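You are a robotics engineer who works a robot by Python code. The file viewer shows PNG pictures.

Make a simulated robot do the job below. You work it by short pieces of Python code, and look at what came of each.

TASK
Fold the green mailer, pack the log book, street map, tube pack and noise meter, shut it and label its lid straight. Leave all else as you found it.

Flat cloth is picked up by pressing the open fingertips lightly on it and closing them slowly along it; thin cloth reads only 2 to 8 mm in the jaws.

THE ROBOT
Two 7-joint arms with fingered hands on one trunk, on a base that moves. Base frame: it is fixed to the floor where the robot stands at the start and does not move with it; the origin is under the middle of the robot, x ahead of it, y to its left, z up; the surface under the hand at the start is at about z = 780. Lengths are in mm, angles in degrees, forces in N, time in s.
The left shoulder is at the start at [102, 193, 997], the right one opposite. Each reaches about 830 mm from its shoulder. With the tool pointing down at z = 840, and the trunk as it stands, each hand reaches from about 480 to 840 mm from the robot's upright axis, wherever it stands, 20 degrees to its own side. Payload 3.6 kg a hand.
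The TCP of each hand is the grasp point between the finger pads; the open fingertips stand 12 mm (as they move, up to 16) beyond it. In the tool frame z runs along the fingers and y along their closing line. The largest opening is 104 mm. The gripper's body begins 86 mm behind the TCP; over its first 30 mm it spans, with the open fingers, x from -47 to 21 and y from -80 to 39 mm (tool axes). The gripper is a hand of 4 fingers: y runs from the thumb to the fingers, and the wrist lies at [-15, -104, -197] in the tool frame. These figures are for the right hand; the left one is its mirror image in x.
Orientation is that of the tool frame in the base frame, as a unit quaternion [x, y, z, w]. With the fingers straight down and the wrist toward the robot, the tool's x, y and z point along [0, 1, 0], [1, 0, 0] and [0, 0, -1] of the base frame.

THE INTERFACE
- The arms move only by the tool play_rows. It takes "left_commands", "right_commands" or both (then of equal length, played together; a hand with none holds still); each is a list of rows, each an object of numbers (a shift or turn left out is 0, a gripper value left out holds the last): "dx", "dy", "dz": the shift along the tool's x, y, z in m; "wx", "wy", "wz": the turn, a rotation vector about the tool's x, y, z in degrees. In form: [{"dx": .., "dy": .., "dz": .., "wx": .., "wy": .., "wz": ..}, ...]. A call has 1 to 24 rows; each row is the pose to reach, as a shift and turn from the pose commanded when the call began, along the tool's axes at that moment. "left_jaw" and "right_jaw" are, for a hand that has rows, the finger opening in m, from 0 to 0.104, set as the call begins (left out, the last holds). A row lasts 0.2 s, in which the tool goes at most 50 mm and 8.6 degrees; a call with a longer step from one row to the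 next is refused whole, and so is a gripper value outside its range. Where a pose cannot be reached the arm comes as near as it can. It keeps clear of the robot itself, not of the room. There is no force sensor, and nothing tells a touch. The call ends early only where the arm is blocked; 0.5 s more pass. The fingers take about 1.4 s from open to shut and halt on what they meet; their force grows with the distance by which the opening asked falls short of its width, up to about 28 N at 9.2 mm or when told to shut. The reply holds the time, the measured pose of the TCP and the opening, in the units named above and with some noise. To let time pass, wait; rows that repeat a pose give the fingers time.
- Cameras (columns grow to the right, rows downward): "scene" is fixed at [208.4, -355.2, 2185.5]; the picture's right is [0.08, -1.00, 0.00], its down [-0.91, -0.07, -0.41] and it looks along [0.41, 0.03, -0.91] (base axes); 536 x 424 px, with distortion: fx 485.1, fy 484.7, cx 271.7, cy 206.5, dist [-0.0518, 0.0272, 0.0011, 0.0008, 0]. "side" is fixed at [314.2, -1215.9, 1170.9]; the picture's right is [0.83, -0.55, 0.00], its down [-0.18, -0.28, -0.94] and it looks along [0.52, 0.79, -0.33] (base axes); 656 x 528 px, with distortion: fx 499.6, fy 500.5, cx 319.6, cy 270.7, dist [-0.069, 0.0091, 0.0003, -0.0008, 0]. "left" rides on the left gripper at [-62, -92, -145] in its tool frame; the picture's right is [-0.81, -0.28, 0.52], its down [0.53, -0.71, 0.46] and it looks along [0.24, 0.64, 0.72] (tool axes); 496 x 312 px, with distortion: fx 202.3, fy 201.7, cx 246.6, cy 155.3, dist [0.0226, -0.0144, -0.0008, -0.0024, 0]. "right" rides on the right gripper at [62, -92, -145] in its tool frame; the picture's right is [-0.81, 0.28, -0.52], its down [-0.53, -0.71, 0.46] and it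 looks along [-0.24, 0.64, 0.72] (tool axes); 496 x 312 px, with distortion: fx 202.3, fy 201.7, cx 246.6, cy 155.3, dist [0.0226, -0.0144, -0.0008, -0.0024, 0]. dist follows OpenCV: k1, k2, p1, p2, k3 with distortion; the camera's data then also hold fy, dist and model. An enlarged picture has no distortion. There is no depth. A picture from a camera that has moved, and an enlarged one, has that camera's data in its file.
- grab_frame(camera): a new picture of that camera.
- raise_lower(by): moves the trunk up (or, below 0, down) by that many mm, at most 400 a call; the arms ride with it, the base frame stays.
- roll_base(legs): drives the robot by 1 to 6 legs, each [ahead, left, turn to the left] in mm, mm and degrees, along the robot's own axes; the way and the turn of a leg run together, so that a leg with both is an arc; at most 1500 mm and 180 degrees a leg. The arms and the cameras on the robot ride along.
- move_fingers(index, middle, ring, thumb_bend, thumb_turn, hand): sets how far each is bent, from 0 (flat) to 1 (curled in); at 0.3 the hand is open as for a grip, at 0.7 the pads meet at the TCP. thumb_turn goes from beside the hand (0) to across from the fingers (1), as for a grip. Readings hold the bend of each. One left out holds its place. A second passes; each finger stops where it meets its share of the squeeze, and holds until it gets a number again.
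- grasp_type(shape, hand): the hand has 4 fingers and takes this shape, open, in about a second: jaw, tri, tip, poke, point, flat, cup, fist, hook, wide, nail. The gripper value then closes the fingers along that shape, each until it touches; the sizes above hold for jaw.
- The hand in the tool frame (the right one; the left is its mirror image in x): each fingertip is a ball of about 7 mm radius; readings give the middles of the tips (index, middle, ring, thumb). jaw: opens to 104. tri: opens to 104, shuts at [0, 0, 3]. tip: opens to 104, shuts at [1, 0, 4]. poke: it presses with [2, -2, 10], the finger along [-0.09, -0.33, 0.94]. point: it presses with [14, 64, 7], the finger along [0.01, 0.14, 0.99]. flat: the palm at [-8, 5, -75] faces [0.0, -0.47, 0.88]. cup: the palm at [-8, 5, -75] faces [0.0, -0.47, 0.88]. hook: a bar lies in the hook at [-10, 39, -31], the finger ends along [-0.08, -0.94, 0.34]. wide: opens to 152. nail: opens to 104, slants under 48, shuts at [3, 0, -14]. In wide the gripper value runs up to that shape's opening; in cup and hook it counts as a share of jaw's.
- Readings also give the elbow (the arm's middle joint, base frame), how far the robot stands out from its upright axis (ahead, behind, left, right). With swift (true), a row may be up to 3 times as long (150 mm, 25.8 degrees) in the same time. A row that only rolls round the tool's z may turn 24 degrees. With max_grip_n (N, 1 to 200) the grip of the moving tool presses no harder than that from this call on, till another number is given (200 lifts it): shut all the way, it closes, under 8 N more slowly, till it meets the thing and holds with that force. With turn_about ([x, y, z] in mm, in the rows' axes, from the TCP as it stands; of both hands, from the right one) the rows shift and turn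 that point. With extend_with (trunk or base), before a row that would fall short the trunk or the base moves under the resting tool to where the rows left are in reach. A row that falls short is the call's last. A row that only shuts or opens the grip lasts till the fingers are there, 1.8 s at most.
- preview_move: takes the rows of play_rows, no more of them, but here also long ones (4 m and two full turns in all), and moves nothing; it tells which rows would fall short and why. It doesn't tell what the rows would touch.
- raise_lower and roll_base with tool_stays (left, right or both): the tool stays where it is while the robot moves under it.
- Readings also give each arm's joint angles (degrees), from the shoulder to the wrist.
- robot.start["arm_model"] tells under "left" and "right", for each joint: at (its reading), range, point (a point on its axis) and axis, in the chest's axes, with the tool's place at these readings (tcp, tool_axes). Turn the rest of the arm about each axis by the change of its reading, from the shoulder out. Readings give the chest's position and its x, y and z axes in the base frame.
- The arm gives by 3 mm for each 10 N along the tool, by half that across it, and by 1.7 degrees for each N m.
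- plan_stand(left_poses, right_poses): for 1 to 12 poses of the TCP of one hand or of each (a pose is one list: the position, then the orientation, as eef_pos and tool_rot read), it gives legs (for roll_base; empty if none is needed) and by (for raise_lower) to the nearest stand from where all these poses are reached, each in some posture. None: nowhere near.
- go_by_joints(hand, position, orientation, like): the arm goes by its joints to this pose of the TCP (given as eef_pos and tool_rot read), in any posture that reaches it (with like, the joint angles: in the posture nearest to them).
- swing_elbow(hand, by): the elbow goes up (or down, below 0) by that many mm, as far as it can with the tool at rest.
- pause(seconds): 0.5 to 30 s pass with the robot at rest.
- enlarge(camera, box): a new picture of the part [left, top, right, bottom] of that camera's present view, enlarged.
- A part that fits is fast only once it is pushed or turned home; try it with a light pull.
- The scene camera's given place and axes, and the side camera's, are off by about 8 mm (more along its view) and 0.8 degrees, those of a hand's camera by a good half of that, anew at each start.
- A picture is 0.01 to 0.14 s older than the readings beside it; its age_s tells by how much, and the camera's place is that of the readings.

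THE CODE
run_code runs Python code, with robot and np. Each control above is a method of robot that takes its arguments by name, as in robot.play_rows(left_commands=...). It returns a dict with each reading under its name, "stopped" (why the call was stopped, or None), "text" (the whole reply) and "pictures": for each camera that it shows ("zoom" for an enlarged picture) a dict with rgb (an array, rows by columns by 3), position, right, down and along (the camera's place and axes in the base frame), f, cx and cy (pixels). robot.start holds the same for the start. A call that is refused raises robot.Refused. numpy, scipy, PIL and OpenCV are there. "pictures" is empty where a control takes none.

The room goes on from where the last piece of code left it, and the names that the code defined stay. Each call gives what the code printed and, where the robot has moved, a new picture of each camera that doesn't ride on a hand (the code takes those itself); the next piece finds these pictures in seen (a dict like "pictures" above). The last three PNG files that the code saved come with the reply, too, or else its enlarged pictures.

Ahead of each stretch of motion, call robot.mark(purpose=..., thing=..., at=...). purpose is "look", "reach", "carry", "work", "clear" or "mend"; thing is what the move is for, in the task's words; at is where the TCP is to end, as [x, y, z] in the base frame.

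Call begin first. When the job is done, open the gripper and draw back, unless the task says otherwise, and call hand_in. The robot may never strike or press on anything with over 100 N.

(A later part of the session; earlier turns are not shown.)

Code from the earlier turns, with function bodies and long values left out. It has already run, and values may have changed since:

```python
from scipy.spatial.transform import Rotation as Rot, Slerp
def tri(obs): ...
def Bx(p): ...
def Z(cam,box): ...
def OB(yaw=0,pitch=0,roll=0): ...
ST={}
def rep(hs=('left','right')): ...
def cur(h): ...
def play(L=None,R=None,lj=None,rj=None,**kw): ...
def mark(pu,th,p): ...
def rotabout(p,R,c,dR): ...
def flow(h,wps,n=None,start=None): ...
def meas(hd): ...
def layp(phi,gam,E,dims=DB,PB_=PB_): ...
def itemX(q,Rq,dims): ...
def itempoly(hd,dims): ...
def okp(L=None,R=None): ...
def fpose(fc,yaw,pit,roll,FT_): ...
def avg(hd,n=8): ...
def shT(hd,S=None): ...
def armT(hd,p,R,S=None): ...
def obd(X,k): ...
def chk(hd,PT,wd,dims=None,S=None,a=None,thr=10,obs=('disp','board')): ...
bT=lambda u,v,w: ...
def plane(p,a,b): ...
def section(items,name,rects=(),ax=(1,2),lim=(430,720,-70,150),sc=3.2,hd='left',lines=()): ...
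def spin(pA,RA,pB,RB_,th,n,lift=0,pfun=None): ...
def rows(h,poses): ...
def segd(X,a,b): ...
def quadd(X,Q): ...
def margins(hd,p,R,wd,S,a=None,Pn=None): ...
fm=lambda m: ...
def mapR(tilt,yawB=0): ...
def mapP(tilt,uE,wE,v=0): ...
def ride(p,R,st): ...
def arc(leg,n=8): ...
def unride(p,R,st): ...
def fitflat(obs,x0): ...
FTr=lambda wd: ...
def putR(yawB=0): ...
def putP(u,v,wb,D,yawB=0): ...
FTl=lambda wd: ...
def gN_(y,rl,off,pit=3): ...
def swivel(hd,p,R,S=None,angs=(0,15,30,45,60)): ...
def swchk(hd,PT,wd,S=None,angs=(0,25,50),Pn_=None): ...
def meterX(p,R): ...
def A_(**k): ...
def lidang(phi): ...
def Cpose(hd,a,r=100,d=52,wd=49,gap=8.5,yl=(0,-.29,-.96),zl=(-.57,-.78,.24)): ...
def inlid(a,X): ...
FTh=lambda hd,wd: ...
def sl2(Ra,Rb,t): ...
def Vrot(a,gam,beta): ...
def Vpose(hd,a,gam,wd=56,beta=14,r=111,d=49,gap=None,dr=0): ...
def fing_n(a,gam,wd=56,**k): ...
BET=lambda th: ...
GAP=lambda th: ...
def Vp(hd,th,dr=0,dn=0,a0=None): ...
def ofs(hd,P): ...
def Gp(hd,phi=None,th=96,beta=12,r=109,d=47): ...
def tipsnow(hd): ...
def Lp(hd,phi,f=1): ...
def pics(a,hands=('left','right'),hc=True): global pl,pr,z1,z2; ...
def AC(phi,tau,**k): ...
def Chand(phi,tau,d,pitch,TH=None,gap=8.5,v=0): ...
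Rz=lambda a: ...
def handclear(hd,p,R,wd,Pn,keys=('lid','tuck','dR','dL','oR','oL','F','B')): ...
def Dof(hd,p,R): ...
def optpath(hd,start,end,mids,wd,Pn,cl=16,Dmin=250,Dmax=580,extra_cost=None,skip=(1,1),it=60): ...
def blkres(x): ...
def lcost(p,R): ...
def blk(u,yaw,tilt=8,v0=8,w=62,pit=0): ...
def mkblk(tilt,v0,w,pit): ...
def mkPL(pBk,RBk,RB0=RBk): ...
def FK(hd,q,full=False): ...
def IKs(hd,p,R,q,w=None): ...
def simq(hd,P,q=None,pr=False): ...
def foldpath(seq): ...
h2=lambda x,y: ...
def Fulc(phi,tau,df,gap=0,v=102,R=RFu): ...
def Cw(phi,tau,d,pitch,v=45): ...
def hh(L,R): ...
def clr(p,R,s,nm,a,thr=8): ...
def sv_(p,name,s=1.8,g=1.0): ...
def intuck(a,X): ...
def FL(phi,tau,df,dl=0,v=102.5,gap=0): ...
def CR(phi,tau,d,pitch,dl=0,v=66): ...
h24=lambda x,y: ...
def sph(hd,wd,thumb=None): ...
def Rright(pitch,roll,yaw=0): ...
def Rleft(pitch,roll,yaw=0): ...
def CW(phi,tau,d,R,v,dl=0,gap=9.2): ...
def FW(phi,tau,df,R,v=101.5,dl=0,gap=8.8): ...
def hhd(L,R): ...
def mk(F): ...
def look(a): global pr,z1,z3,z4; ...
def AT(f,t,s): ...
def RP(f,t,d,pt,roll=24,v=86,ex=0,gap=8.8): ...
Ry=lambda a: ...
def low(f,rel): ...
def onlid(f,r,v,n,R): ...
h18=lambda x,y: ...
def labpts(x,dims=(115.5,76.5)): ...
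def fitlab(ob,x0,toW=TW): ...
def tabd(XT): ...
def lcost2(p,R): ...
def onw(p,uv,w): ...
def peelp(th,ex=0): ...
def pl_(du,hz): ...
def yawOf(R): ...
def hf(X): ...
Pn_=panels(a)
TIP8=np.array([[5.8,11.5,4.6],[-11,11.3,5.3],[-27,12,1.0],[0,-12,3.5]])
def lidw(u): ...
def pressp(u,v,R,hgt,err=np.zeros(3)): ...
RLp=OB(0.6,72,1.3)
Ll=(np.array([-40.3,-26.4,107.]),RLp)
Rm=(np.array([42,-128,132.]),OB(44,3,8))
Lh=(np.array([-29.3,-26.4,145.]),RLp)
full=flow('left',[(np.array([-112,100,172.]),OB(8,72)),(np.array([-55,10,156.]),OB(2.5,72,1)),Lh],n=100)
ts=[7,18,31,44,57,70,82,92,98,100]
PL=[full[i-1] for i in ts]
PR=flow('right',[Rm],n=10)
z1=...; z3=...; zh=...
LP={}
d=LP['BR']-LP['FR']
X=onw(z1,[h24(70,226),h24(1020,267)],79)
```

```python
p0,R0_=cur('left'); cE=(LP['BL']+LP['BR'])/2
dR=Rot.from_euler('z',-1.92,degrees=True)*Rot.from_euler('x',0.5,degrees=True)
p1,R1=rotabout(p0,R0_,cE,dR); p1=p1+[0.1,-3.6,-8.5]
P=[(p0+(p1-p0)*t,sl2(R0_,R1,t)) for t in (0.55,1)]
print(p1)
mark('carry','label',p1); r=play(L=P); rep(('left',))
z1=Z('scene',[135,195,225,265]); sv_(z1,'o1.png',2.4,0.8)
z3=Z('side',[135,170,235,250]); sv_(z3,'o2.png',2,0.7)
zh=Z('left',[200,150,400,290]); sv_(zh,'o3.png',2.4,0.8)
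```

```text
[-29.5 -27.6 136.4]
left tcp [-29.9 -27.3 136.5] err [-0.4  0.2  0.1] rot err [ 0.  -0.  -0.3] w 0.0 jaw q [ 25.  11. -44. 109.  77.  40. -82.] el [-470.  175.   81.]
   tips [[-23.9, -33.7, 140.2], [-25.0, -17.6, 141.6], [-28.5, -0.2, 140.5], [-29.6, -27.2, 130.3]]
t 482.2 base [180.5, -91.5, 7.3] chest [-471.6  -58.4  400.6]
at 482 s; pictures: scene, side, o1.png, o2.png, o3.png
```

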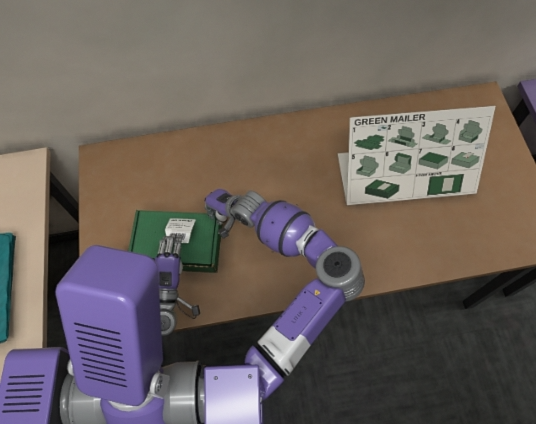

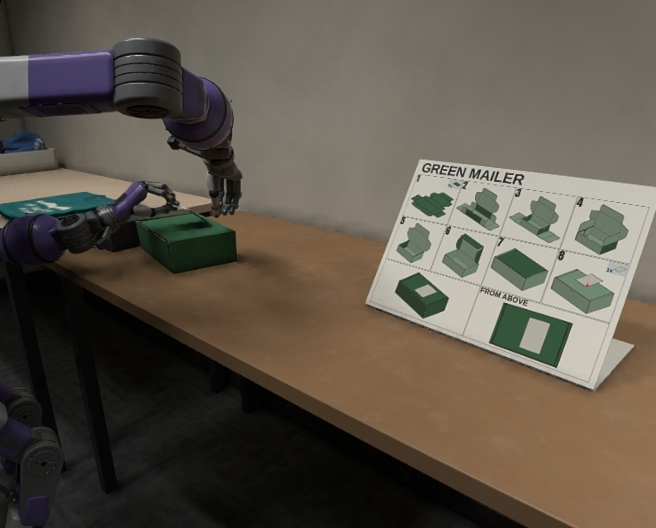

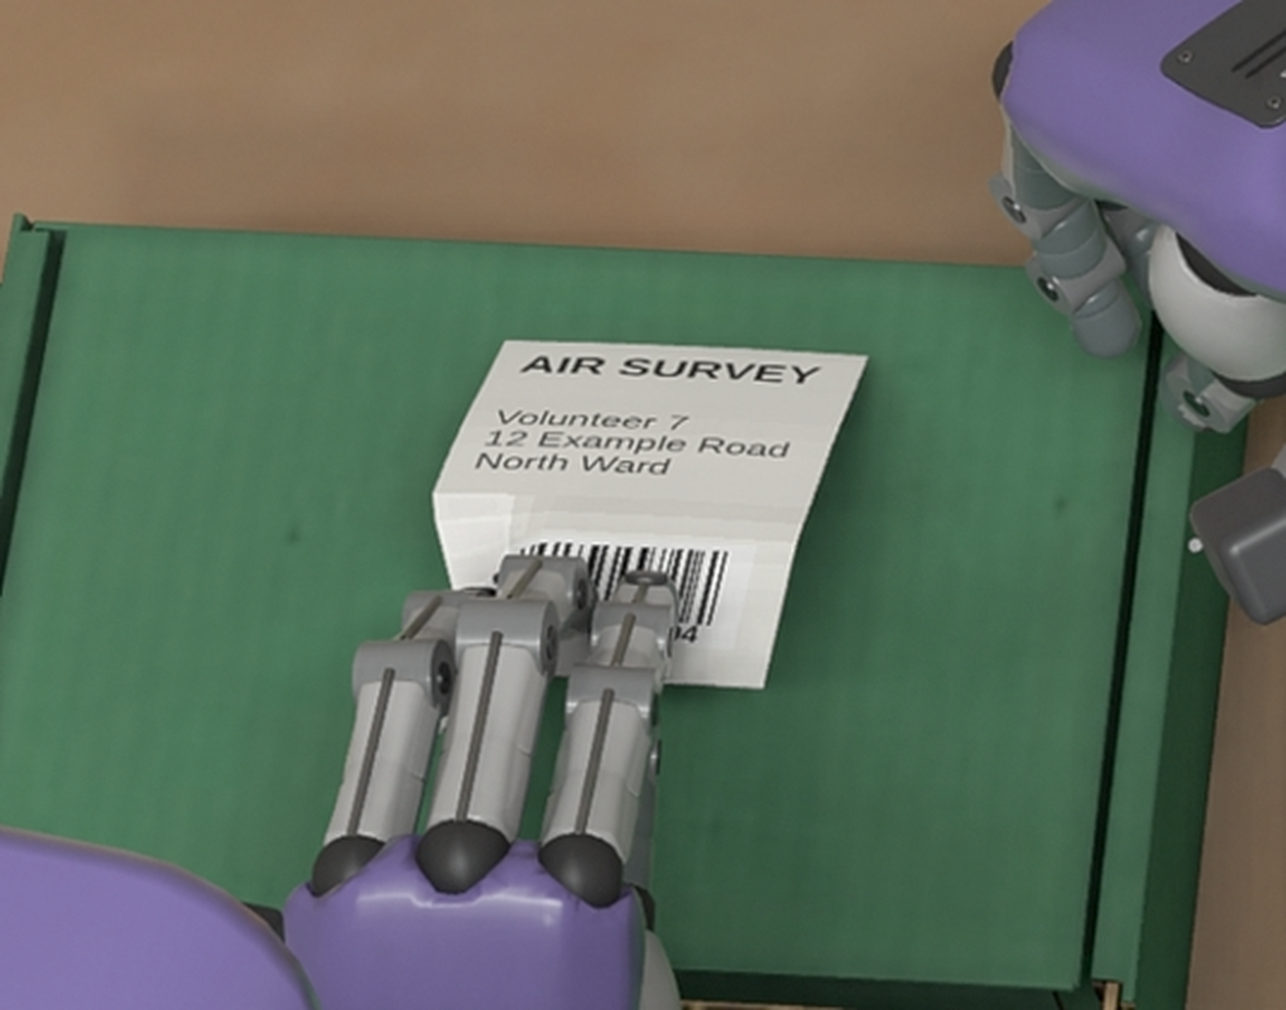

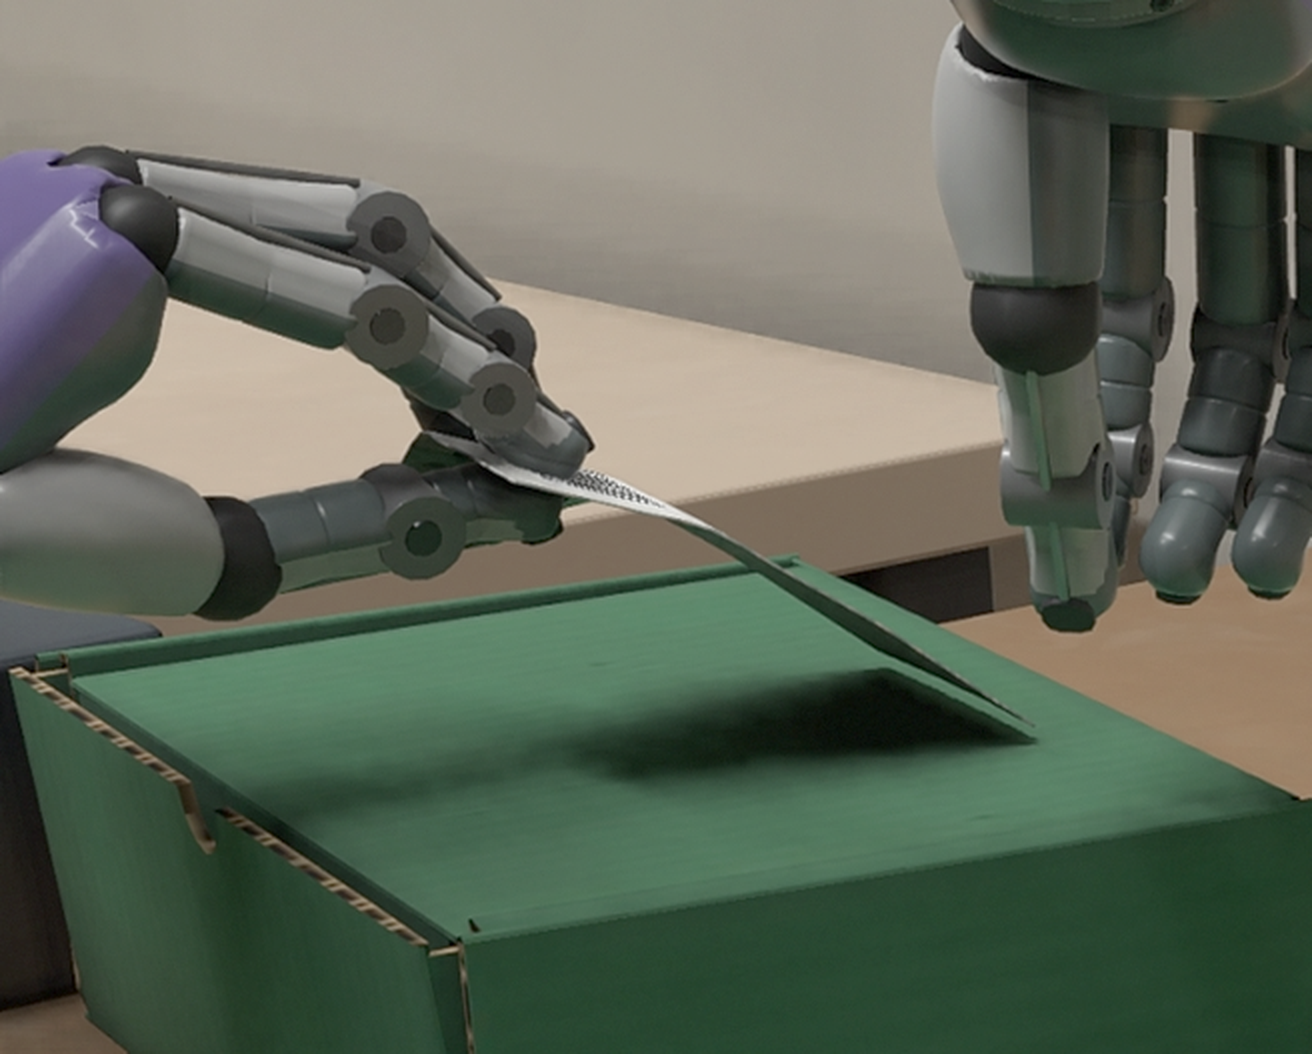

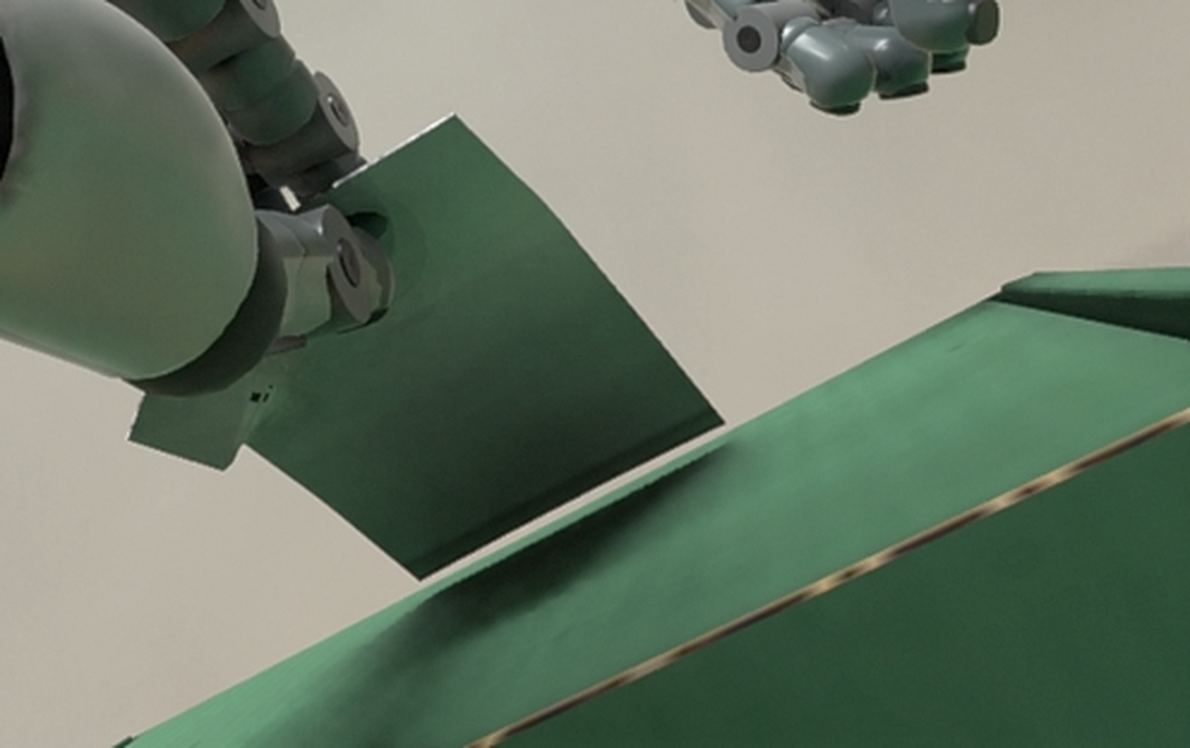

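```python
for k,ob in [('BR',[(z1,h24(868,355)),(z3,h2(1036,727)),(zh,h24(724,423))]),('BL',[(z1,h24(505,340)),(zh,h24(420,580))]),('FR',[(z1,h24(763,688)),(zh,h24(455,113))])]:
    X,e=tri(ob); LP[k]=Bx(X); print(k,LP[k].round(1),e)
d=LP['BL']-LP['BR']; print('far edge yaw',np.degrees(np.arctan2(-d[0],d[1])),'roll',np.degrees(np.arctan2(d[2],d[1])),(LP['BL']+LP['BR'])/2)
d=LP['BR']-LP['FR']; print('side yaw',np.degrees(np.arctan2(d[1],d[0])))
print(ST['right_fingertips'])
zr=Z('right',[60,20,320,200]); sv_(zr,'o1.png',2.4,0.8)
```

```text
BR [ 56.4 -58.6  81.4] [0.6, 0.3, 0.7]
BL [56.7 17.7 81.5] [0.6, 0.6]
FR [-39.7 -58.8 141.4] [0.7, 0.7]
far edge yaw -0.20182502721615966 roll 0.058020969646543435 [ 56.6 -20.4  81.5]
side yaw 0.1316819363457374
[[6.1, 11.0, 4.1], [-11.1, 10.8, 4.0], [-26.9, 11.8, -0.7], [-0.4, -11.0, 3.3]]
at 482 s; pictures: o1.png
```

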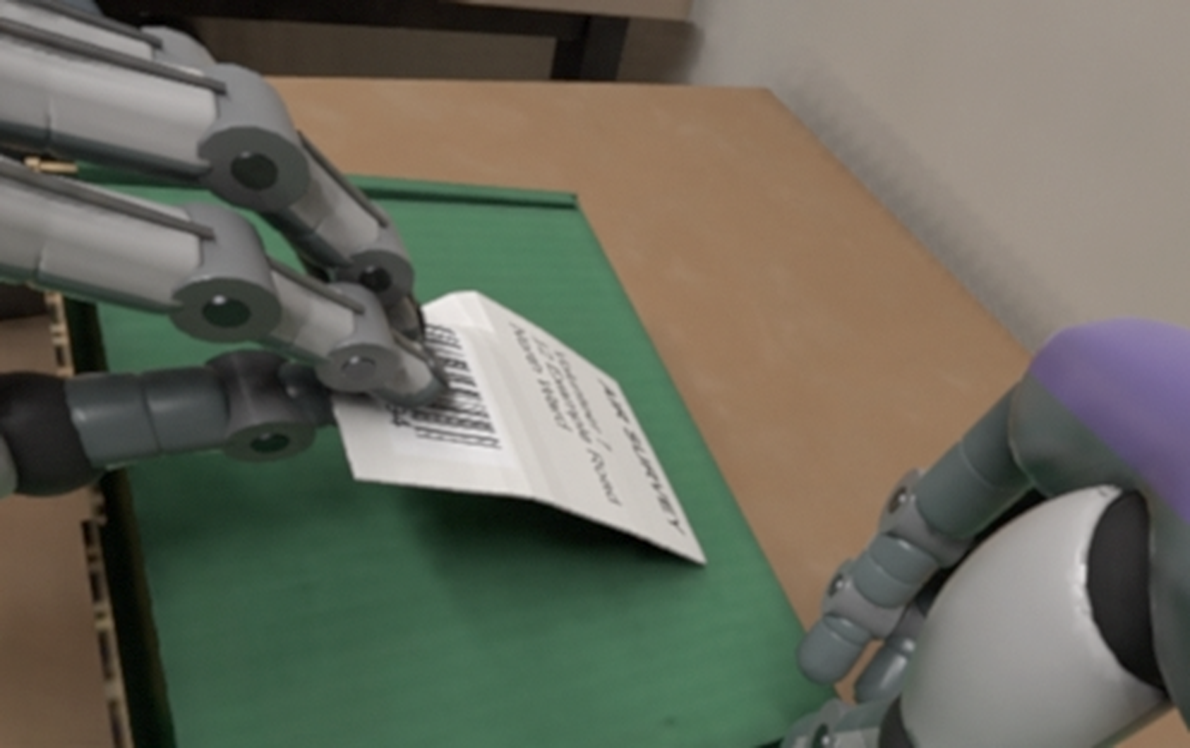

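```python
TIP8=np.array([[6.0,11.0,4.1],[-11,10.9,4.4],[-27,11.8,-0.3],[0,-11.3,3.2]])
p0,R0_=cur('left')
PL=[(np.array([u_,p0[1]+0.1,w_]),R0_) for u_,w_ in [(-29.1,133.5),(-32,129),(-35.5,123.5),(-38.3,117.5),(-40.3,112),(-41.3,108)]]
RpR=OB(25,0,13); RpL=OB(25,0,-1)
hov=pressp(44,-29,RpR,20)
PR=flow('right',[(np.array([40,-70,127.]),OB(33,1,11)),hov],n=6)
print([hh(l,r_) for l,r_ in zip(PL,PR)],[round(handclear('right',p,R,8,Pn_)) for p,R in PR],[round(handclear('left',p,R,0,Pn_)) for p,R in PL])
if okp(L=PL,R=PR):
    mark('carry','label',PL[-1][0]); r=play(L=PL,R=PR); rep()
    z1=Z('scene',[135,195,225,265]); sv_(z1,'o1.png',2.4,0.8)
    z3=Z('side',[135,170,235,250]); sv_(z3,'o2.png',2,0.7)
    zr=Z('right',[100,80,360,260]); sv_(zr,'o3.png',2.4,0.8)
```

```text
['ix0/ix0:81', 'ix0/ix0:72', 'ix0/th0:62', 'ix0/th0:53', 'ix0/th0:44', 'ix0/th1:36'] [40, 38, 35, 32, 27, 20] [34, 29, 24, 18, 13, 9]
['every row is in reach']
left tcp [-41.9 -27.9 109.3] err [-0.6 -0.5  1.3] rot err [ 0.1 -0.1 -0.4] w 0.0 jaw q [ 24.  13. -47. 106.  72.  44. -76.] el [-478.  180.   80.]
   tips [[-36.0, -34.4, 113.0], [-37.1, -18.3, 114.4], [-40.5, -0.8, 113.3], [-41.7, -27.8, 103.1]]
right tcp [ 30.7 -24.9 112.2] err [ 0.7 -0.1 -0.2] rot err [ 0.1 -0.   0.1] w 6.1 wide q [ 121.   34. -111.  101.   59.  -40.   70.] el [-148. -375.  398.]
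   tips [[37.8, -14.0, 109.6], [44.7, -29.3, 105.8], [52.6, -43.8, 106.8], [20.6, -29.2, 108.9]]
t 483.8 base [180.5, -91.4, 7.3] chest [-471.5  -58.3  400.1]
at 484 s; pictures: scene, side, o1.png, o2.png, o3.png
```

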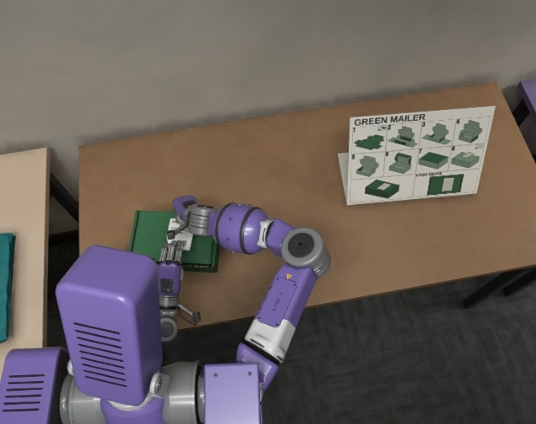

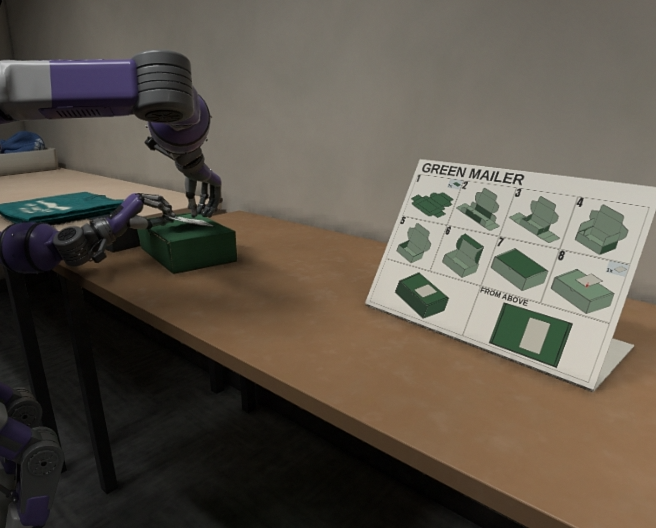

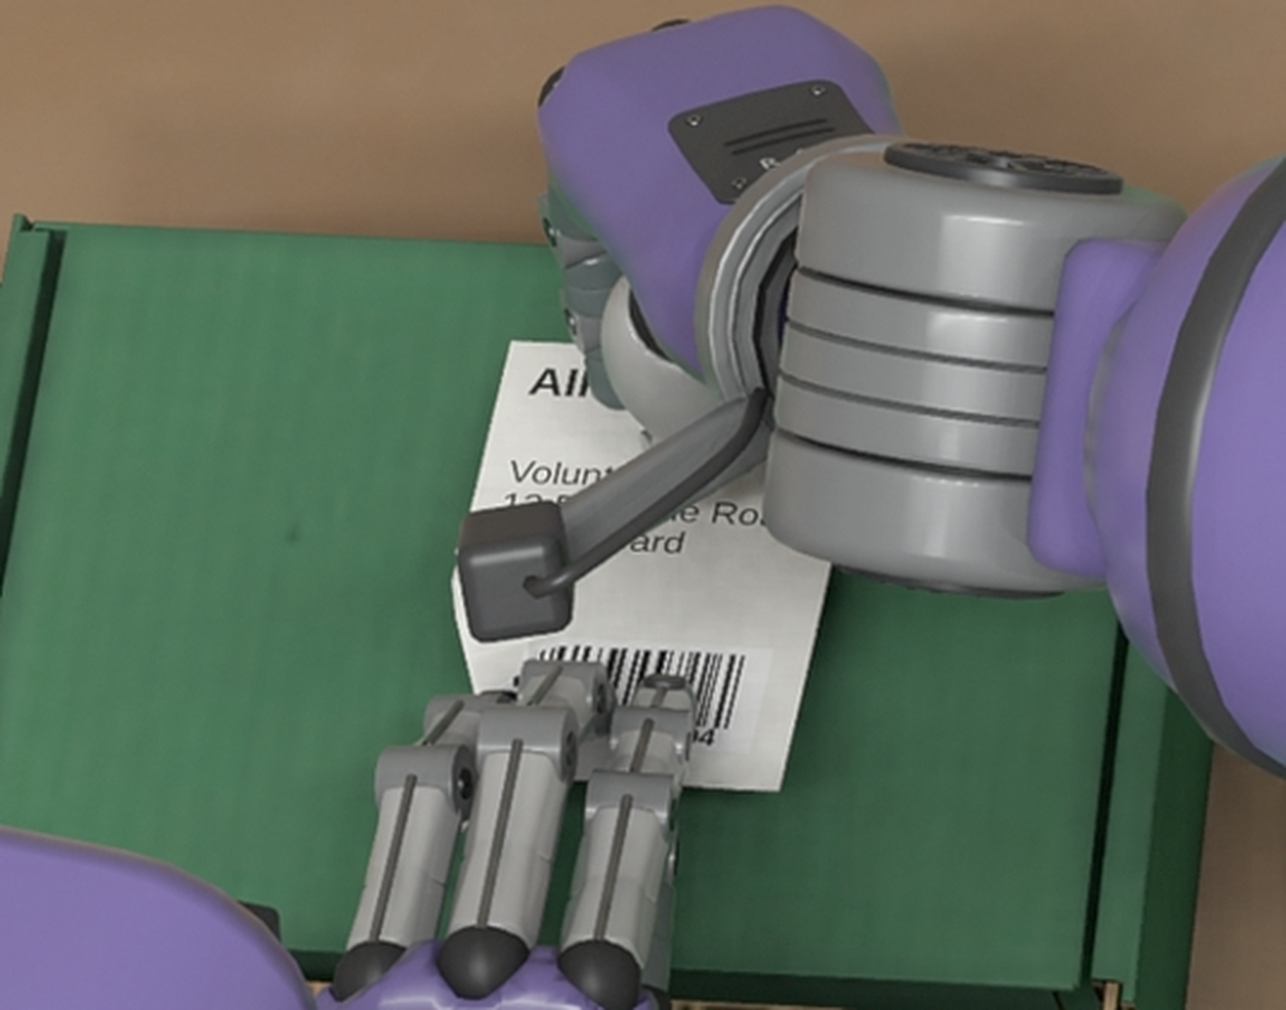

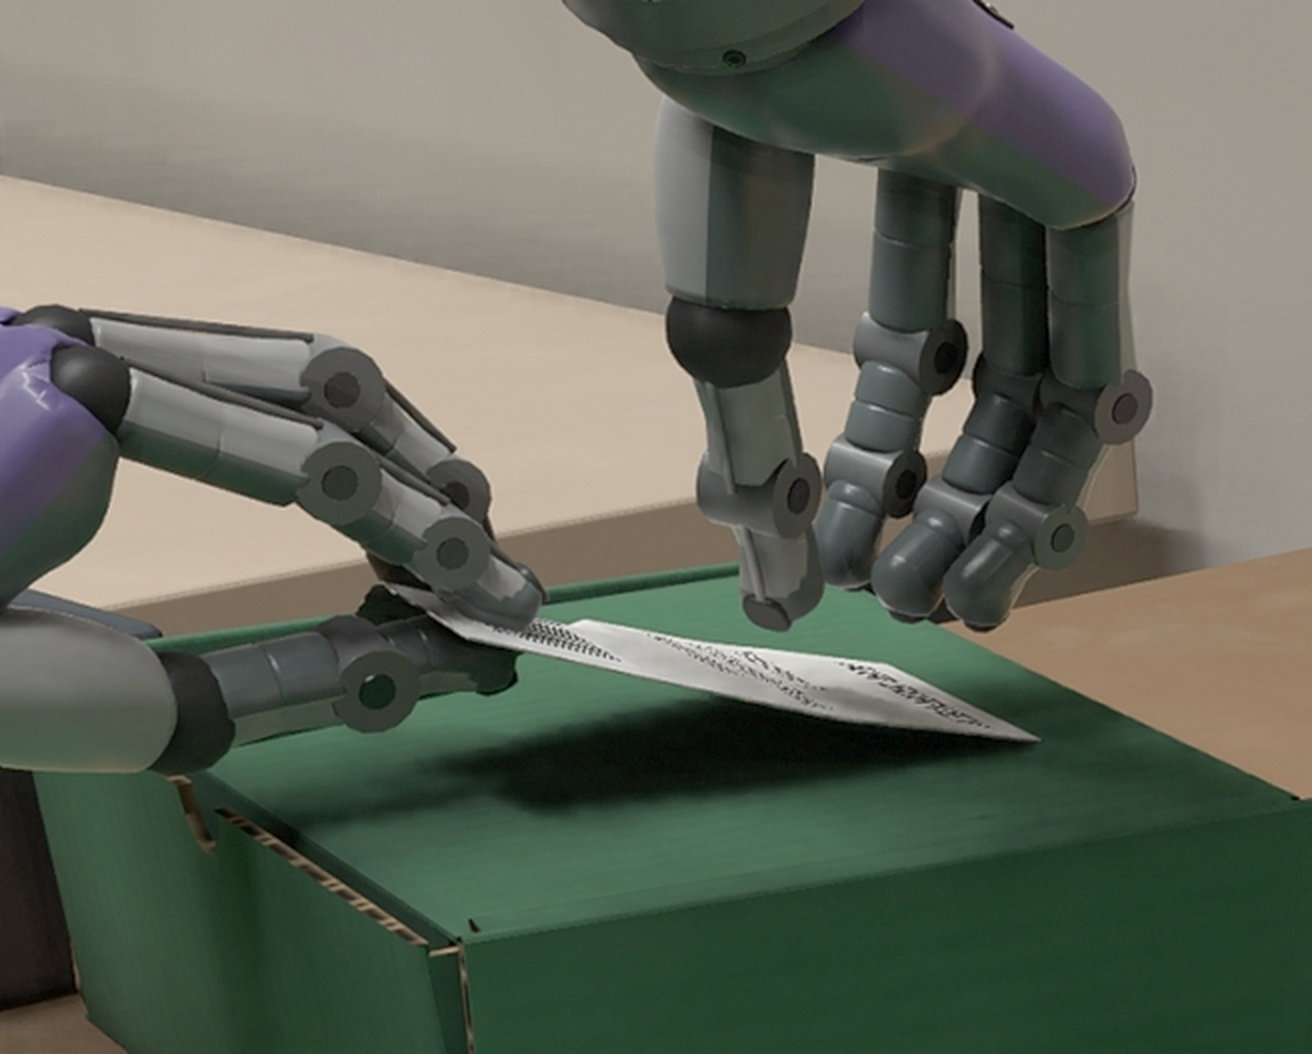

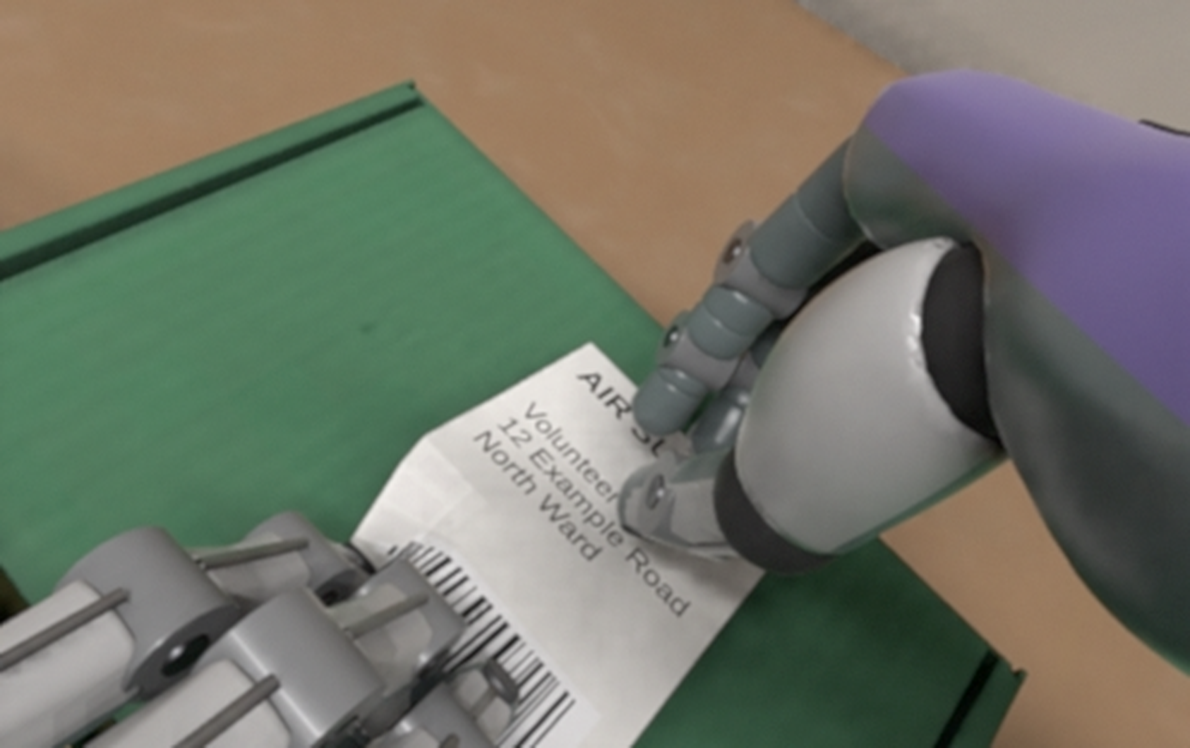

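```python
BL=onw(z1,h24(511,341),79)[0]; FR=Bx(tri([(z1,h24(780,791)),(z3,h2(470,642))])[0]); BR=onw(z3,h2(1041,741),79)[0]
print(BL.round(1),FR.round(1),BR.round(1))
if abs(BL[1]-FR[1]-76.5)<2.5:
    p0,R0_=cur('left'); eR=np.array([0.7,0,-0.2])
    PR=[pressp(44,-29,RpR,hg,eR) for hg in (12,6,1.5,-2,-4)]
    PL=[(p0+[du,0,dw],R0_) for du,dw in [(0,-0.3),(0.5,-0.6),(1.4,-0.9),(2,-1),(2,-1)]]
    mark('work','label',PR[-1][0]); r=play(L=PL,R=PR); rep()
    print(ST['right_fingertips'])
    z1=Z('scene',[135,195,225,265]); sv_(z1,'o1.png',2.4,0.8)
    z3=Z('side',[135,170,235,250]); sv_(z3,'o2.png',2,0.7)
    zh=Z('left',[200,110,400,250]); sv_(zh,'o3.png',2.4,0.8)
```

```text
[57.4 17.6 79. ] [-50.7 -57.9 112.7] [ 56.4 -60.   79. ]
left tcp [-39.1 -27.9 107.4] err [ 0.2 -0.5  0.4] rot err [ 0.  -0.  -0.3] w 0.0 jaw q [ 25.  13. -47. 105.  72.  44. -75.] el [-475.  182.   77.]
   tips [[-33.2, -34.3, 111.1], [-34.3, -18.2, 112.5], [-37.8, -0.8, 111.4], [-38.9, -27.8, 101.2]]
right tcp [ 30.  -23.   91.4] err [0.7 1.8 2.8] rot err [ 0.2 -0.4  0.4] w 6.3 wide q [ 118.   33. -111.  100.   55.  -39.   71.] el [-148. -373.  381.]
   tips [[37.0, -12.0, 88.9], [43.5, -27.9, 87.4], [50.6, -42.6, 85.4], [20.1, -26.1, 88.1]]
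t 485.0 base [180.6, -91.5, 7.3] chest [-471.9  -58.4  400.2]
[[6.1, 11.0, 4.1], [-10.9, 10.0, 1.7], [-27.2, 10.1, -0.1], [0.6, -10.3, 3.5]]
at 485 s; pictures: scene, side, o1.png, o2.png, o3.png
```

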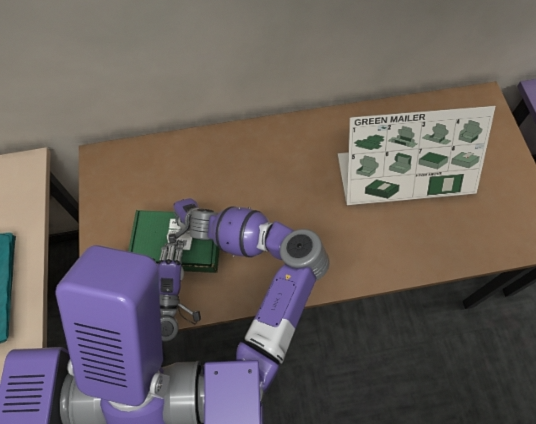

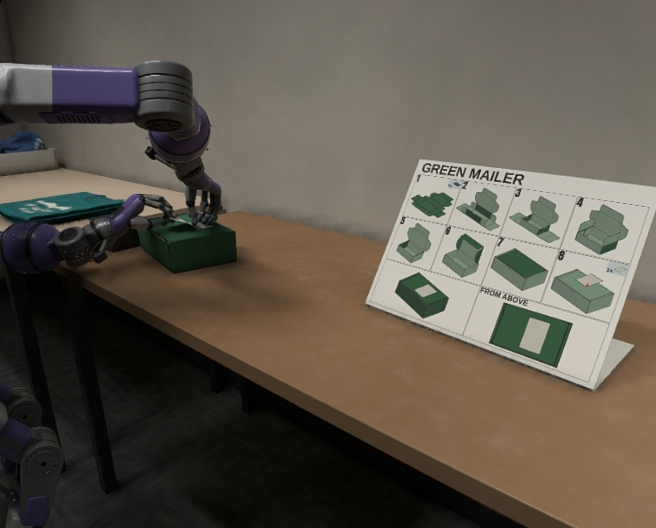

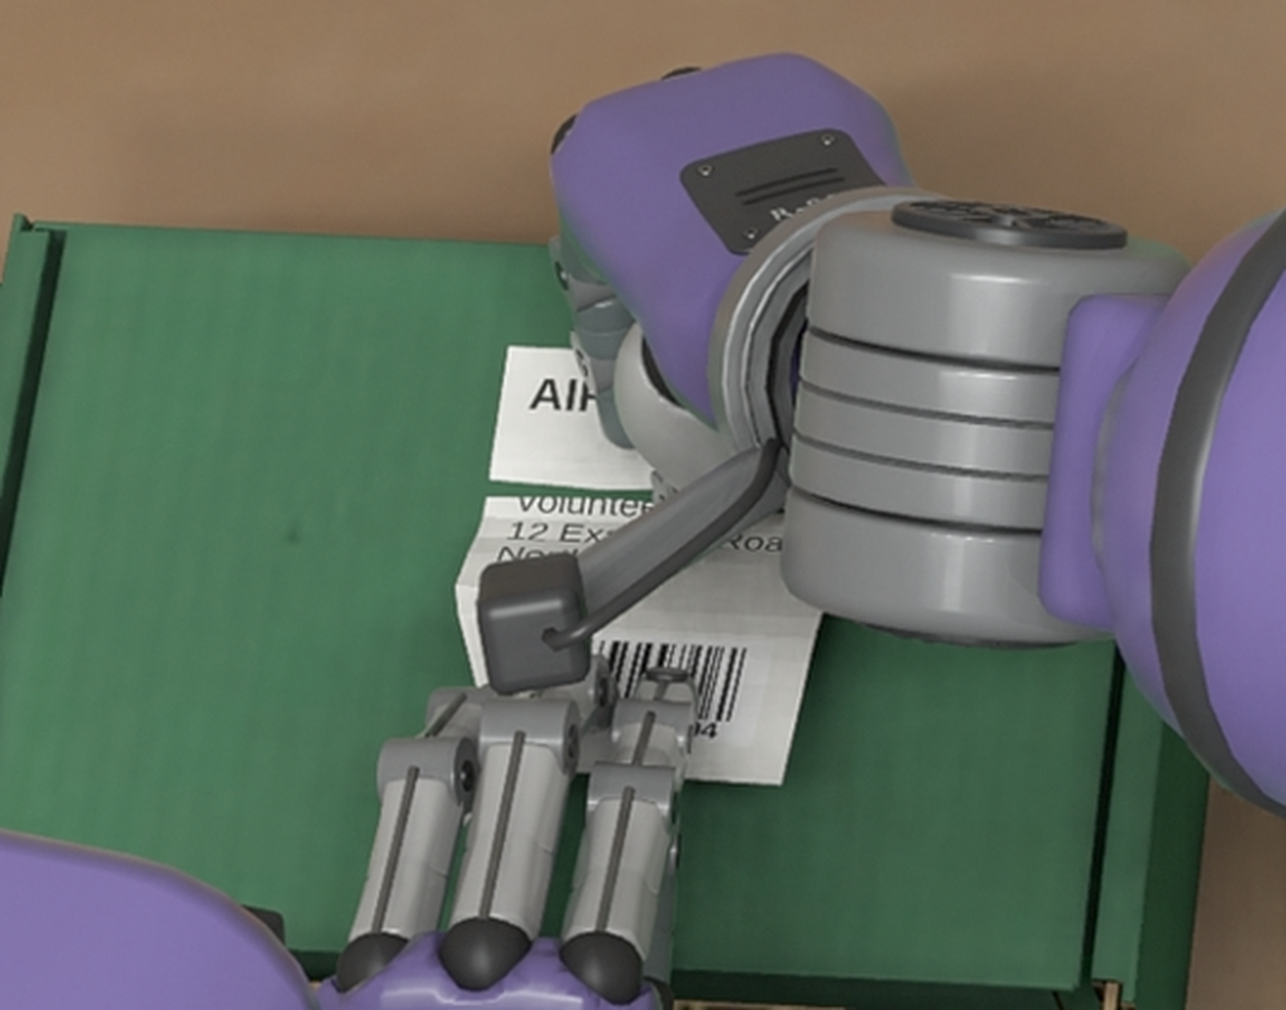

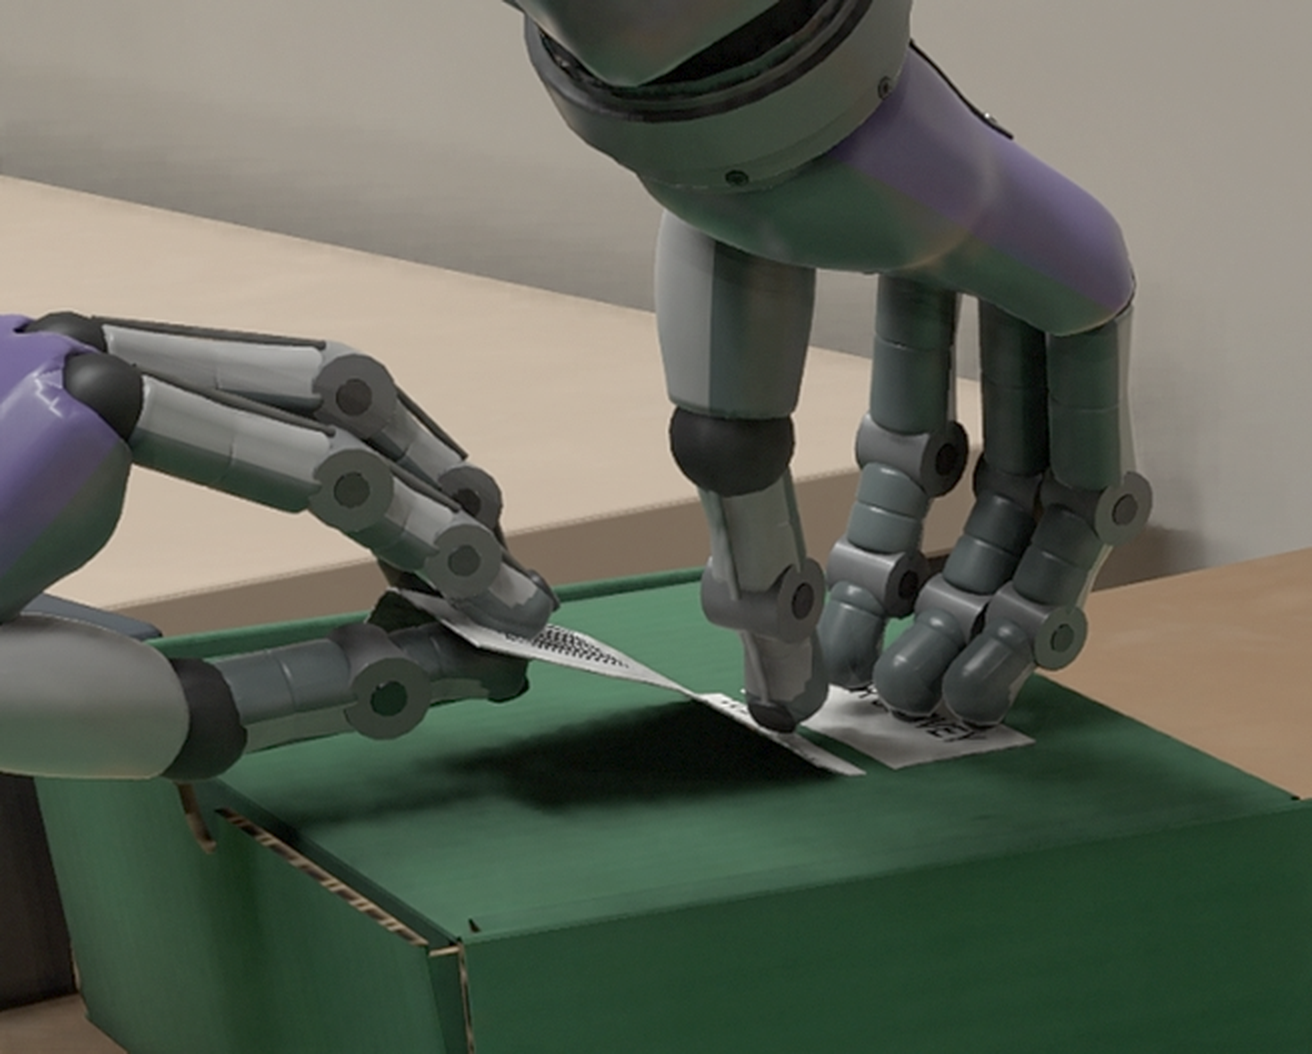

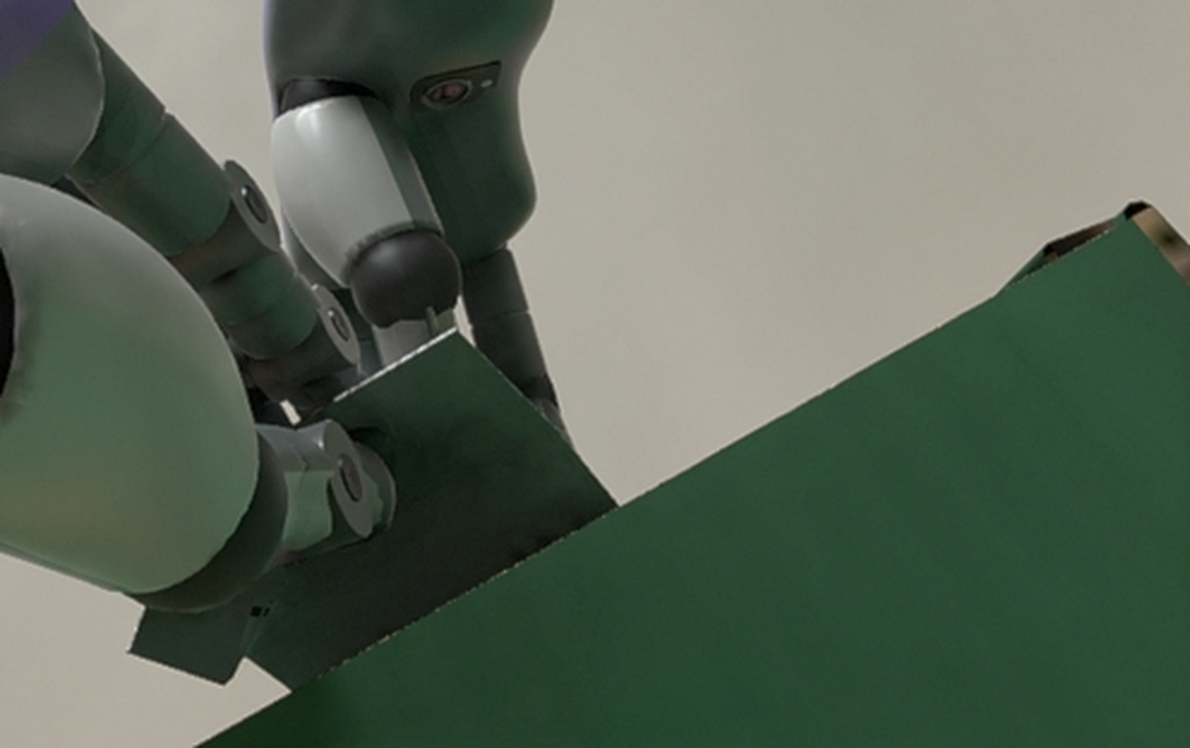

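```python
p0,R0_=cur('left')
PL=[(p0,R0_),(p0+[-5,0,0.5],R0_),(p0+[-14,0,1],R0_),(p0+[-28,1,2],R0_),(p0+[-48,5,5],R0_),(p0+[-68,14,9],R0_)]
print([round(handclear('left',p,R,14,Pn_),1) for p,R in PL])
if okp(L=PL):
    mark('clear','label',PL[-1][0]); r=play(L=PL,lj=12); rep()
    z1=Z('scene',[135,195,225,265]); sv_(z1,'o1.png',2.4,0.8)
    z3=Z('side',[135,170,235,250]); sv_(z3,'o2.png',2,0.7)
    zr=Z('right',[60,100,360,312]); sv_(zr,'o3.png',2.4,0.8)
```

```text
[np.float64(4.8), np.float64(4.9), np.float64(4.9), np.float64(5.9), np.float64(10.2), np.float64(23.5)]
['every row is in reach']
left tcp [-106.5  -14.   117.5] err [ 0.8 -0.5  1.5] rot err [ 0.   0.1 -0.3] w 12.2 jaw q [ 15.  19. -49. 116.  69.  47. -77.] el [-528.  214.   92.]
   tips [[-98.4, -20.3, 128.1], [-98.1, -3.7, 128.9], [-102.3, 14.0, 129.7], [-107.2, -14.0, 103.9]]
right tcp [ 29.3 -22.7  91.9] err [0.  2.1 3.3] rot err [ 0.2 -0.4  0.4] w 6.6 wide q [ 118.   33. -111.  100.   55.  -39.   71.] el [-148. -373.  381.]
   tips [[36.3, -11.8, 89.4], [43.5, -27.0, 86.0], [51.4, -42.8, 86.2], [17.6, -27.5, 89.1]]
t 487.6 base [180.6, -91.4, 7.3] chest [-471.4  -58.2  401.2]
at 488 s; pictures: scene, side, o1.png, o2.png, o3.png
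```

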